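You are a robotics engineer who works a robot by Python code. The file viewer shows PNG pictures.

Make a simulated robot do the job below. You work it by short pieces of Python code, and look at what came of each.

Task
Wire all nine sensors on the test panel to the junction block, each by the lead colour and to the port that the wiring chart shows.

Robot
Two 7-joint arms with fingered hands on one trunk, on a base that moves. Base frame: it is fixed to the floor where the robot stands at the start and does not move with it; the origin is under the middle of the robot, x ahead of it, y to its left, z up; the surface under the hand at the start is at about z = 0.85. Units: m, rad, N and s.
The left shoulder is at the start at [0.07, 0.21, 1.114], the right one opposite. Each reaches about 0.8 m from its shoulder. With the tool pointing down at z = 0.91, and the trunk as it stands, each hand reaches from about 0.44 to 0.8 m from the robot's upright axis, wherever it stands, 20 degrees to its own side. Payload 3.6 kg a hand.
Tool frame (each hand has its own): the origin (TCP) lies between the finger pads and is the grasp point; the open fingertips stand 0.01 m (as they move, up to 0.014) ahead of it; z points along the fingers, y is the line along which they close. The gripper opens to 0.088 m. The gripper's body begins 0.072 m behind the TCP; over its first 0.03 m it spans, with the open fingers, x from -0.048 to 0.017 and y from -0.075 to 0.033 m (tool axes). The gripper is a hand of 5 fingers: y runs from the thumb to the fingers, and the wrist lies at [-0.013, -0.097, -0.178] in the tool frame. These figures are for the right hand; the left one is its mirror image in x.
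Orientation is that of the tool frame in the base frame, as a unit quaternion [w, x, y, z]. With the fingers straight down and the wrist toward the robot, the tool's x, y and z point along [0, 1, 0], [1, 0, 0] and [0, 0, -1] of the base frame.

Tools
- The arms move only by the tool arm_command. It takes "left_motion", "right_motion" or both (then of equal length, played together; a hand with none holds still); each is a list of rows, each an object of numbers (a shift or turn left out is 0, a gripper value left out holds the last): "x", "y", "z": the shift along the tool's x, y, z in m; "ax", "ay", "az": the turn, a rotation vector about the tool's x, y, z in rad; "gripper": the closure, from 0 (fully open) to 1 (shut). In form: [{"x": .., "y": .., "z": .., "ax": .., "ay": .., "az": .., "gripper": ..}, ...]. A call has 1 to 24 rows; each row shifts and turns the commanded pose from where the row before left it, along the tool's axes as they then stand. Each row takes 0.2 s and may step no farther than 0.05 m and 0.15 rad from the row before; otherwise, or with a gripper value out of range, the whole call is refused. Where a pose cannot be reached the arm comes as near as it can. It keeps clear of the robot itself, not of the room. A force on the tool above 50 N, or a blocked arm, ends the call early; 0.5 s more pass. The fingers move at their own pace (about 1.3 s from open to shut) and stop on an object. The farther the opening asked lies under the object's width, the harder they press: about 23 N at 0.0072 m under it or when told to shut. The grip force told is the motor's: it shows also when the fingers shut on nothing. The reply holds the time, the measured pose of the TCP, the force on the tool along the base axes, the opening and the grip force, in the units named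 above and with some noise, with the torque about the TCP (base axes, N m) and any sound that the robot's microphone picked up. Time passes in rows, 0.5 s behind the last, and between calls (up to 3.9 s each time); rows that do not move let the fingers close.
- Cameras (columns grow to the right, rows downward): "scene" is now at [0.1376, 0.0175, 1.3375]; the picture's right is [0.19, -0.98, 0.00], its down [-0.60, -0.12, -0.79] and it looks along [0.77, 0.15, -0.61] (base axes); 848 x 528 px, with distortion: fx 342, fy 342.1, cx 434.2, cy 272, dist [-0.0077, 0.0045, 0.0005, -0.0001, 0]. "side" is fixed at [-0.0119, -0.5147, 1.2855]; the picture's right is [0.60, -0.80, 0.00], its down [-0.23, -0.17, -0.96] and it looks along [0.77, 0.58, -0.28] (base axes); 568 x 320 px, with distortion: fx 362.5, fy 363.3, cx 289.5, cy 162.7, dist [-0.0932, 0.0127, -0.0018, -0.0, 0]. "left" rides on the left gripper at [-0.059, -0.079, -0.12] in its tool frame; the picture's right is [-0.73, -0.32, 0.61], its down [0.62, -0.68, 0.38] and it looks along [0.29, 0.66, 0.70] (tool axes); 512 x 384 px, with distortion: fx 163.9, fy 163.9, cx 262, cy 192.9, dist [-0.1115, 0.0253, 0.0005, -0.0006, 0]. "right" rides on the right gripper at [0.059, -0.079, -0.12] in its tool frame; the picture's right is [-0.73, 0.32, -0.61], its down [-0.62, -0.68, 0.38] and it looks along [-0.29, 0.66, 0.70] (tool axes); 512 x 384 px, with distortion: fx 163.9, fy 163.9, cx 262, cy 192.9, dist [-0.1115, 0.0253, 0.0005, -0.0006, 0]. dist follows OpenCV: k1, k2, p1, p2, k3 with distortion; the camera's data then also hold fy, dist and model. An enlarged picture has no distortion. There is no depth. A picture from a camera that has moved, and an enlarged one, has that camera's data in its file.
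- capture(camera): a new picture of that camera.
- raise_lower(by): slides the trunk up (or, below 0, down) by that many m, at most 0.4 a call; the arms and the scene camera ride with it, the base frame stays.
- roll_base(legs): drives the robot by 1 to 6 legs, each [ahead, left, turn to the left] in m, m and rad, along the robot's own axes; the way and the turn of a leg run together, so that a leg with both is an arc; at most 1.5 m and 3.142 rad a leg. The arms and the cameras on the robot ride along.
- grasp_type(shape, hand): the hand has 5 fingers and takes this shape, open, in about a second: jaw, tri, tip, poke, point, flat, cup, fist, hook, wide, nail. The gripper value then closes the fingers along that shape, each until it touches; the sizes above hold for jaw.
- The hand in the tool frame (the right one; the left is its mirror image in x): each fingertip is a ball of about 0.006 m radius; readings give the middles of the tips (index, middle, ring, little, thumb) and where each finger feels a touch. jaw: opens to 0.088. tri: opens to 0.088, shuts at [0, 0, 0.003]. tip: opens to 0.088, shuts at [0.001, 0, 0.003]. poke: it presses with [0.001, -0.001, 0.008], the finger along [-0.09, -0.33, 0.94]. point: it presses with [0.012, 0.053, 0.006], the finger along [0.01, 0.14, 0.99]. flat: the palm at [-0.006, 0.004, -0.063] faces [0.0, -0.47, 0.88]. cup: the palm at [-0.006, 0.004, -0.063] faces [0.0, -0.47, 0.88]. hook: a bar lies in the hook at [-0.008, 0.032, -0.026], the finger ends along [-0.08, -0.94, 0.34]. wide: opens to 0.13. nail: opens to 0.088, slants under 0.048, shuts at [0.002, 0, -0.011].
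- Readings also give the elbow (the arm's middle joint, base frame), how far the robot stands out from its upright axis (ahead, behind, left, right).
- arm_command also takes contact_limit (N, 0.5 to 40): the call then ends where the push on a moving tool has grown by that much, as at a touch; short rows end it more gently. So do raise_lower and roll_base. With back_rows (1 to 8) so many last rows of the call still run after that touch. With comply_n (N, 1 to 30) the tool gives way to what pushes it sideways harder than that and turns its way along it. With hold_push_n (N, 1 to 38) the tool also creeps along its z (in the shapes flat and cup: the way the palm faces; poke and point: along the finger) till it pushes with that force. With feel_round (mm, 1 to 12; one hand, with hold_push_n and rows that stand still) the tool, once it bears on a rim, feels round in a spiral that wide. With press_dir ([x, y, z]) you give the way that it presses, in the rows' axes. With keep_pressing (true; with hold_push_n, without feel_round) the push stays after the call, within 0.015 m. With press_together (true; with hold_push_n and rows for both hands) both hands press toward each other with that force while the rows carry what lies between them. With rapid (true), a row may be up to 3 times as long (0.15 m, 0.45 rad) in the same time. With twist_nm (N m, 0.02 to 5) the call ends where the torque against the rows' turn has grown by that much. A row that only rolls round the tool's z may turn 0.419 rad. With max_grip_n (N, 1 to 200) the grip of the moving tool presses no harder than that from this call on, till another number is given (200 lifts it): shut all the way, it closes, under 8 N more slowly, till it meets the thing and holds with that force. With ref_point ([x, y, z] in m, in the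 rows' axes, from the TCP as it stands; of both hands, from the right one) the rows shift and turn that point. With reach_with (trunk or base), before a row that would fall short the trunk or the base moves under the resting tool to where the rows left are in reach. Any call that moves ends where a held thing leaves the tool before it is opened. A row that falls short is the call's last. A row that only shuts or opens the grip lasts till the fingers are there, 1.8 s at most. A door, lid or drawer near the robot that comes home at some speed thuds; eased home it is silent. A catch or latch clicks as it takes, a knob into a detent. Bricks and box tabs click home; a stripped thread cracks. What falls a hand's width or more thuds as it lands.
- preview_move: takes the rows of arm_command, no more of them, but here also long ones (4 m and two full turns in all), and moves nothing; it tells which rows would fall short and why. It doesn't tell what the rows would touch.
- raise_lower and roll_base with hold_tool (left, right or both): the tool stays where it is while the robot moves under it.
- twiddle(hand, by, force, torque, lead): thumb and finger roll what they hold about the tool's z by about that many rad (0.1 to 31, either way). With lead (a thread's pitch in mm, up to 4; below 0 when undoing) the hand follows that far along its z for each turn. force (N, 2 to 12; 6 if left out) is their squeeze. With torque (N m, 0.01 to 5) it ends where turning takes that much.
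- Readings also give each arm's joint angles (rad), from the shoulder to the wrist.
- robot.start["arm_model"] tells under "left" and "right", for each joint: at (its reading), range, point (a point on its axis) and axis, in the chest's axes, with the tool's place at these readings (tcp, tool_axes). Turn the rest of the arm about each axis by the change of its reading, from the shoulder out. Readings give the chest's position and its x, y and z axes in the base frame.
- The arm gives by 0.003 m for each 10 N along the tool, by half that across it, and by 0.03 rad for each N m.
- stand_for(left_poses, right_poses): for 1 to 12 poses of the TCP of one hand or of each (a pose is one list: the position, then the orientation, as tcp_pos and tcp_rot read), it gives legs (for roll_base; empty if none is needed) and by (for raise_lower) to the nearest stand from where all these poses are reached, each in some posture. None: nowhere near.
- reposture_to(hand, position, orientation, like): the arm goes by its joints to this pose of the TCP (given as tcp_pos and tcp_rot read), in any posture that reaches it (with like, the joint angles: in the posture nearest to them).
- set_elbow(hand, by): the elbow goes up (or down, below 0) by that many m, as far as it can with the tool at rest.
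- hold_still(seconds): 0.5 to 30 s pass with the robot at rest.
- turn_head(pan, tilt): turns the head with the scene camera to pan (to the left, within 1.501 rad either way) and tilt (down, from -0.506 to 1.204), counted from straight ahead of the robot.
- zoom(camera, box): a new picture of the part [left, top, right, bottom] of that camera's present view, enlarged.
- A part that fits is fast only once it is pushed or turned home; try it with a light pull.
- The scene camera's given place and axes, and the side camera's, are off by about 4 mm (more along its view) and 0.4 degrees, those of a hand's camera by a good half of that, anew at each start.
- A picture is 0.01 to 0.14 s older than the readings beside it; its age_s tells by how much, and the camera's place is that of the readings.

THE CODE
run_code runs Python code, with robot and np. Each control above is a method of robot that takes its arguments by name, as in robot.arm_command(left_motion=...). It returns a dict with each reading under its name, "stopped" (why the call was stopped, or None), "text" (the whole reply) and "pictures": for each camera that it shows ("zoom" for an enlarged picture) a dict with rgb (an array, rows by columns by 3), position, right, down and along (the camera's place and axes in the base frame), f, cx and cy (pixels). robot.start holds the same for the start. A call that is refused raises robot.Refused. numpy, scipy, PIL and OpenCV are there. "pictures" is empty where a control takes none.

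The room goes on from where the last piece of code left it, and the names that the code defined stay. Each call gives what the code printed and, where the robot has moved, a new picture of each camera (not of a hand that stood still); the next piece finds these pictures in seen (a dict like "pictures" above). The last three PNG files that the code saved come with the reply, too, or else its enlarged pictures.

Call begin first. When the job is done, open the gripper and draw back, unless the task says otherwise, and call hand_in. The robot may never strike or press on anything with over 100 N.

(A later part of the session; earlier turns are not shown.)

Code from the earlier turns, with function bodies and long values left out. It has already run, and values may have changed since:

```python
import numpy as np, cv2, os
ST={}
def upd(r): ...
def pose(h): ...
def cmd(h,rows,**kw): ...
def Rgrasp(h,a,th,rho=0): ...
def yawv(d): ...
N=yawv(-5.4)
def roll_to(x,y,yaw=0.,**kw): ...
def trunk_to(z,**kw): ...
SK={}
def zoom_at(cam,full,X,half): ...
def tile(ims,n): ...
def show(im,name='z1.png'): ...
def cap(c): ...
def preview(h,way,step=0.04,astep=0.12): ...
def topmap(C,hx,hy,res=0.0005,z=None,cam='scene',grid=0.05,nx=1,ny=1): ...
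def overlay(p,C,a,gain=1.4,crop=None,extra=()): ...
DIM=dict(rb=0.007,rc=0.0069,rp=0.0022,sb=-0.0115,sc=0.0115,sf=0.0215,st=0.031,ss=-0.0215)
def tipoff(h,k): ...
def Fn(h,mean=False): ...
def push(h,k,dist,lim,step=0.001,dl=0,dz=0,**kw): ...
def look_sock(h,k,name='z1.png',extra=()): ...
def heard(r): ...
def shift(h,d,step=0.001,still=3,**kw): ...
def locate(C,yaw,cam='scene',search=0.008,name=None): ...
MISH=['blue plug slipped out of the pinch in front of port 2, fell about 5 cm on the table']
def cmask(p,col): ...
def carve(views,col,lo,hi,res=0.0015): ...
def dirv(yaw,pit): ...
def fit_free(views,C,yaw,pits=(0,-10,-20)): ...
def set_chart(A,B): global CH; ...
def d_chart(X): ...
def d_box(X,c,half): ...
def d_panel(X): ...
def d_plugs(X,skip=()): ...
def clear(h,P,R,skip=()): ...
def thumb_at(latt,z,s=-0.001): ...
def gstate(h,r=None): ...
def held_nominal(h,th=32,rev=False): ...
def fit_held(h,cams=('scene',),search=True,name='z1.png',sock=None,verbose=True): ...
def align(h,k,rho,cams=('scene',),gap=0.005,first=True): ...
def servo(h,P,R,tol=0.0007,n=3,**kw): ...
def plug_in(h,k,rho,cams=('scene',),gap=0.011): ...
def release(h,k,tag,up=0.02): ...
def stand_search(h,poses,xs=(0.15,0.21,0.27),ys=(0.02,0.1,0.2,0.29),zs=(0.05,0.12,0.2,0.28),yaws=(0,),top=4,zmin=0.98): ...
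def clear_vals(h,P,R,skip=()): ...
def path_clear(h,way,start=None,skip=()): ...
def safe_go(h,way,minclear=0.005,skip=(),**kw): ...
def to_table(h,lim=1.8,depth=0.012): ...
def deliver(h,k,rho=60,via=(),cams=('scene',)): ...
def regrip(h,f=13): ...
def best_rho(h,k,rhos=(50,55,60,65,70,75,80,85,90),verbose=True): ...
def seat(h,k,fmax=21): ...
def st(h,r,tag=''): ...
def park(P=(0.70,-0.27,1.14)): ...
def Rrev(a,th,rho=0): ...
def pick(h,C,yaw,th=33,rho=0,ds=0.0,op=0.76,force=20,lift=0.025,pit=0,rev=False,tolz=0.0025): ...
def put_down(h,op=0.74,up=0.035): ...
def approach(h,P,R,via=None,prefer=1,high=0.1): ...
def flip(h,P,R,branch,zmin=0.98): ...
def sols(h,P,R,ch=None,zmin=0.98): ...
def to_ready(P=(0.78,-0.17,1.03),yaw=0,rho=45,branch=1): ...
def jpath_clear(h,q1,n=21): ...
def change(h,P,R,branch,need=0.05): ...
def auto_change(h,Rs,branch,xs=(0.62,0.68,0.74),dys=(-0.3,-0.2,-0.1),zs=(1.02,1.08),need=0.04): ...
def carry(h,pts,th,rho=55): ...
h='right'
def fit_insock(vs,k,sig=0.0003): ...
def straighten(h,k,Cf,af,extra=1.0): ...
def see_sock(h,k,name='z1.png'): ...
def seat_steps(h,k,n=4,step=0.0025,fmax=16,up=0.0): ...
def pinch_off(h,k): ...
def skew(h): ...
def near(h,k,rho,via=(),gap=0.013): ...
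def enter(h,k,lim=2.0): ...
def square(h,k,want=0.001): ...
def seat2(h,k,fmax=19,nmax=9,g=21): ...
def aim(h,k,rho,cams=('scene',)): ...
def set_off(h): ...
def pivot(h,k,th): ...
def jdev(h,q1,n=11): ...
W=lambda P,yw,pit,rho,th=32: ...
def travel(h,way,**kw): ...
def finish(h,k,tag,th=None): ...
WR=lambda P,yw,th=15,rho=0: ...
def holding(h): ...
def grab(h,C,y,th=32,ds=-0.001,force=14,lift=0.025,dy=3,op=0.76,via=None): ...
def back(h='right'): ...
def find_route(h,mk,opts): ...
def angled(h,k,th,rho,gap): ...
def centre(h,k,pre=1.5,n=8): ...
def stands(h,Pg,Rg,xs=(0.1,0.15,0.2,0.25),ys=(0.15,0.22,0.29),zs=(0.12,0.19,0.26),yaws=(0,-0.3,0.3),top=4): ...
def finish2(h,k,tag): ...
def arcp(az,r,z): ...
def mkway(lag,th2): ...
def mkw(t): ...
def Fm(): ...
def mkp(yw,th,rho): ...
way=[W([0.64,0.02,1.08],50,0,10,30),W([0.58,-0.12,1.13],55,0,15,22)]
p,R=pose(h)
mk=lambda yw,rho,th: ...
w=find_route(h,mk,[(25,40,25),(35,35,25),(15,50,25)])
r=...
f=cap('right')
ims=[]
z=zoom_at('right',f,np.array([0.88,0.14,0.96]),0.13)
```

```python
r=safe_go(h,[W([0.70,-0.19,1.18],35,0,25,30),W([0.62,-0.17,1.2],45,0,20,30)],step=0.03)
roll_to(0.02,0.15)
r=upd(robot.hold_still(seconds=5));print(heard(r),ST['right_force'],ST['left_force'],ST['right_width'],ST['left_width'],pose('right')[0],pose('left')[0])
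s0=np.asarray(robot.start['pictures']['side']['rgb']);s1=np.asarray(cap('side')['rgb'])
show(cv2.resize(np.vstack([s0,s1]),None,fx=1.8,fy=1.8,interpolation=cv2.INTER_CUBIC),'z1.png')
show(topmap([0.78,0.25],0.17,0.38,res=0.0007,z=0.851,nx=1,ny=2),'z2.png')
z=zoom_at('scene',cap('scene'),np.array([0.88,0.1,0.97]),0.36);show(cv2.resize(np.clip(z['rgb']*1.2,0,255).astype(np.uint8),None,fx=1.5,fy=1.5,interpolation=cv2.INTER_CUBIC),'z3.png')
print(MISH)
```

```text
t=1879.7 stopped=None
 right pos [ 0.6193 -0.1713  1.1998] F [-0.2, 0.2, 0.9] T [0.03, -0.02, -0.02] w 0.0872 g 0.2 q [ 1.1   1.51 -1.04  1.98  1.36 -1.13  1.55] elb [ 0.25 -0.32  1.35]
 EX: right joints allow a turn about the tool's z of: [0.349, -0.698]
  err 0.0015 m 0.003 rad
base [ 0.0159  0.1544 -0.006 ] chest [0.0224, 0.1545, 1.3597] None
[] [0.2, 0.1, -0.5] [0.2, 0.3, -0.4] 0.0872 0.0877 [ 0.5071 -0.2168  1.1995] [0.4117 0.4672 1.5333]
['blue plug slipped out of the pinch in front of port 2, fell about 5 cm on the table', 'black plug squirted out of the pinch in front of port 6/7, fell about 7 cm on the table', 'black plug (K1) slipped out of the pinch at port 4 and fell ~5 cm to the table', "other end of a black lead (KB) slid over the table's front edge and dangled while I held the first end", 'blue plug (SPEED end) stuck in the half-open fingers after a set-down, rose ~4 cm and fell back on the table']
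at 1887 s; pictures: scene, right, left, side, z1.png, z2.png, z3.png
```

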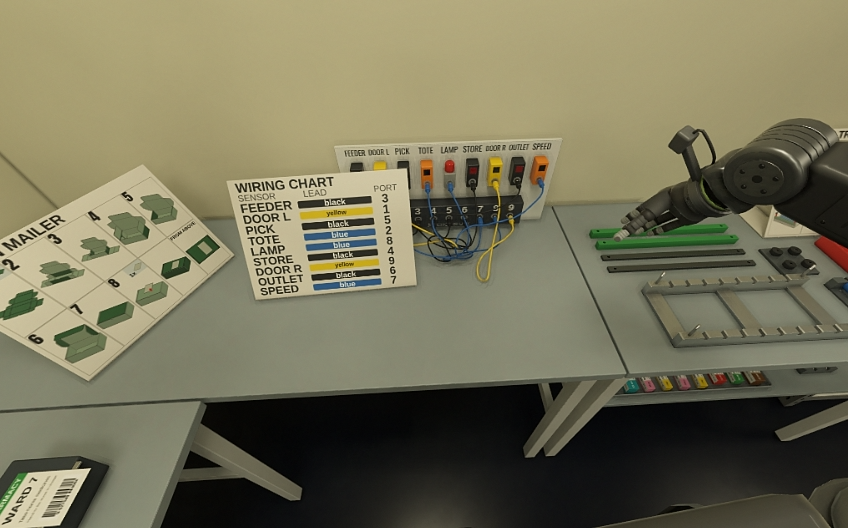

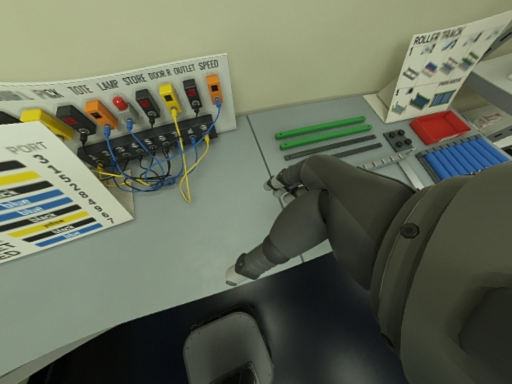

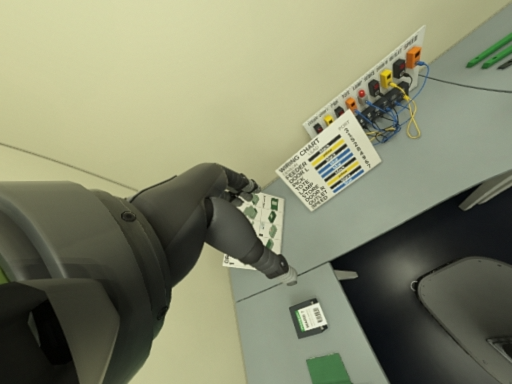

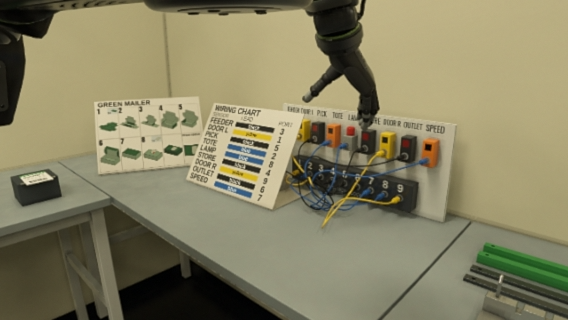

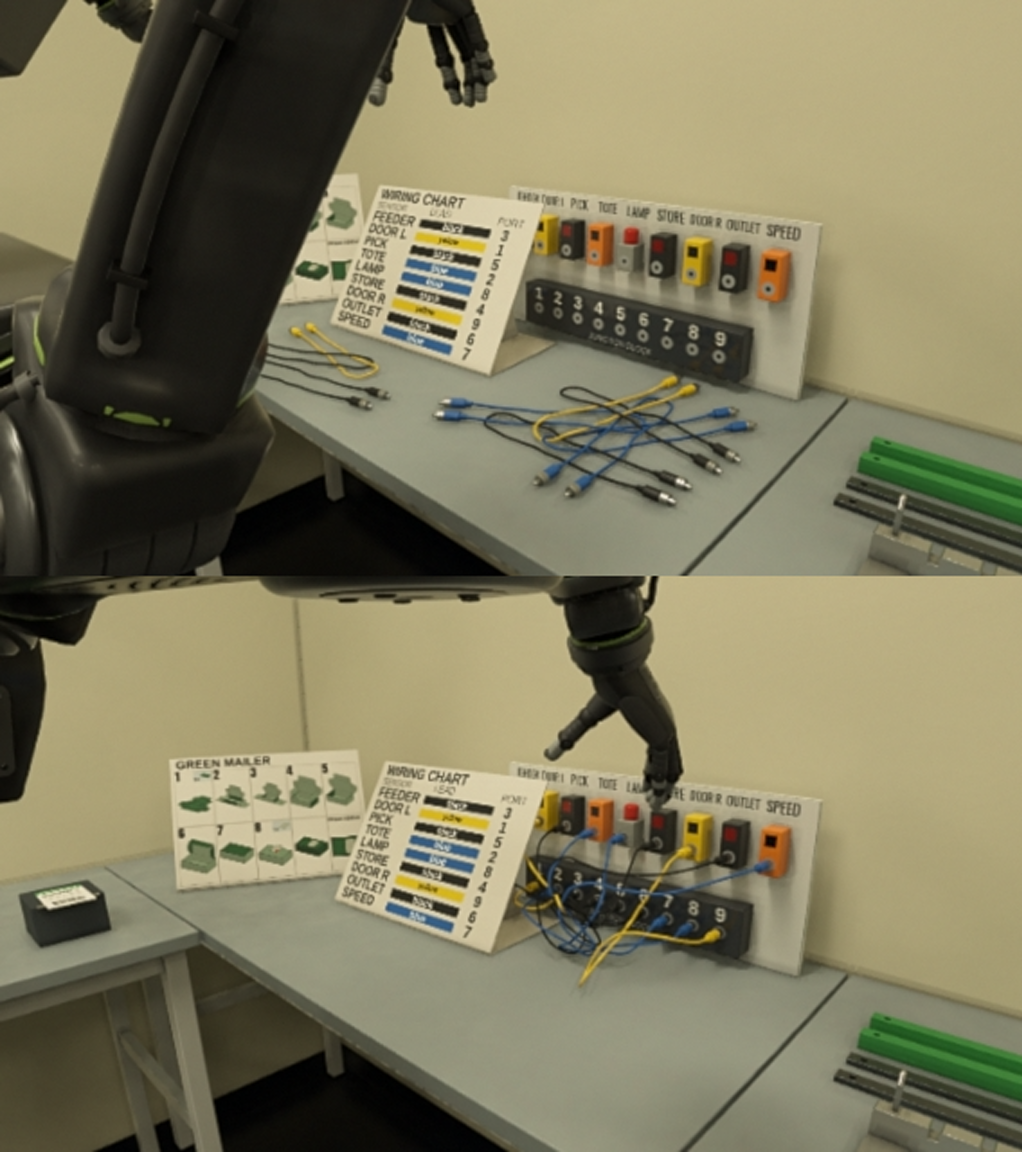

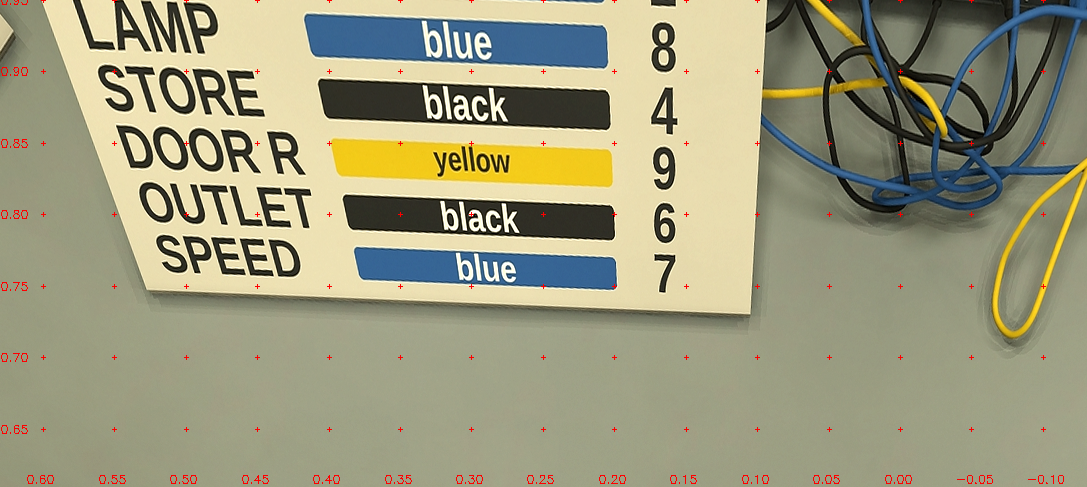

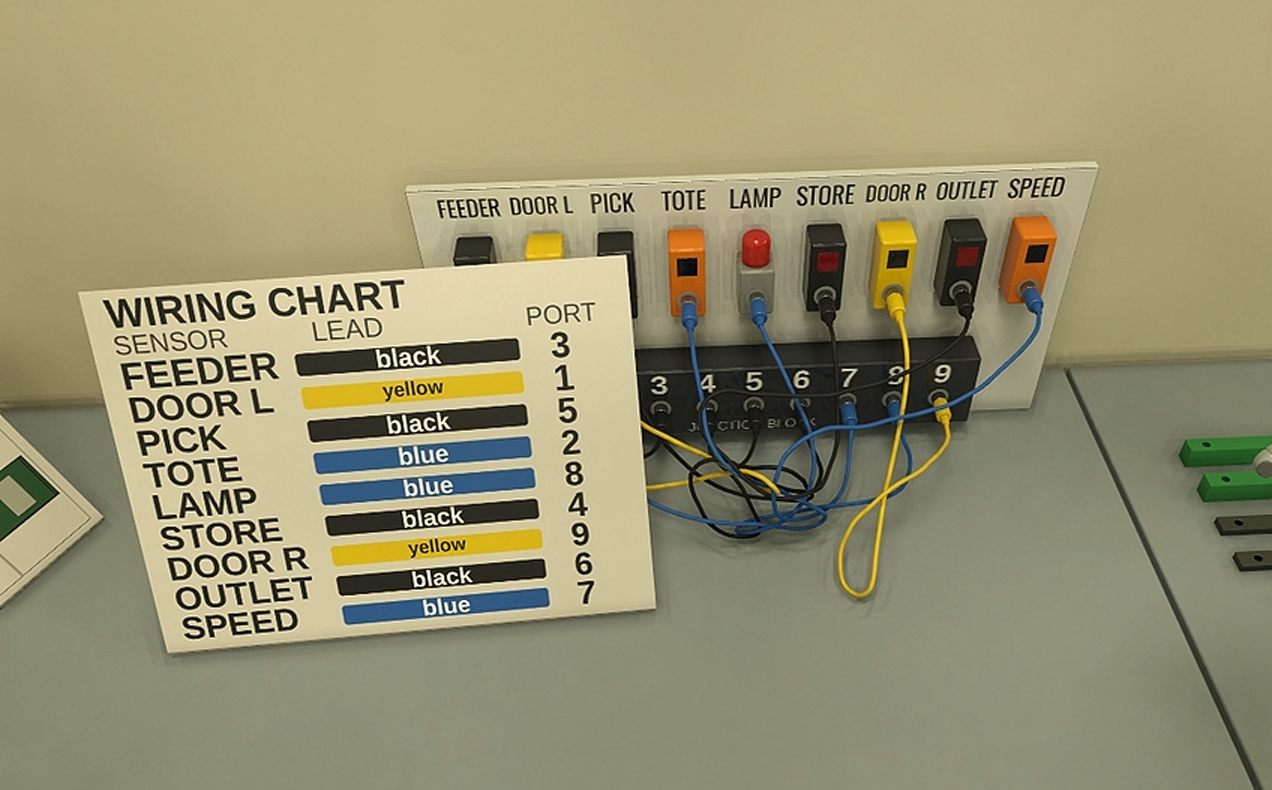

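Request:
hand_in()

```text
Handed in.
```

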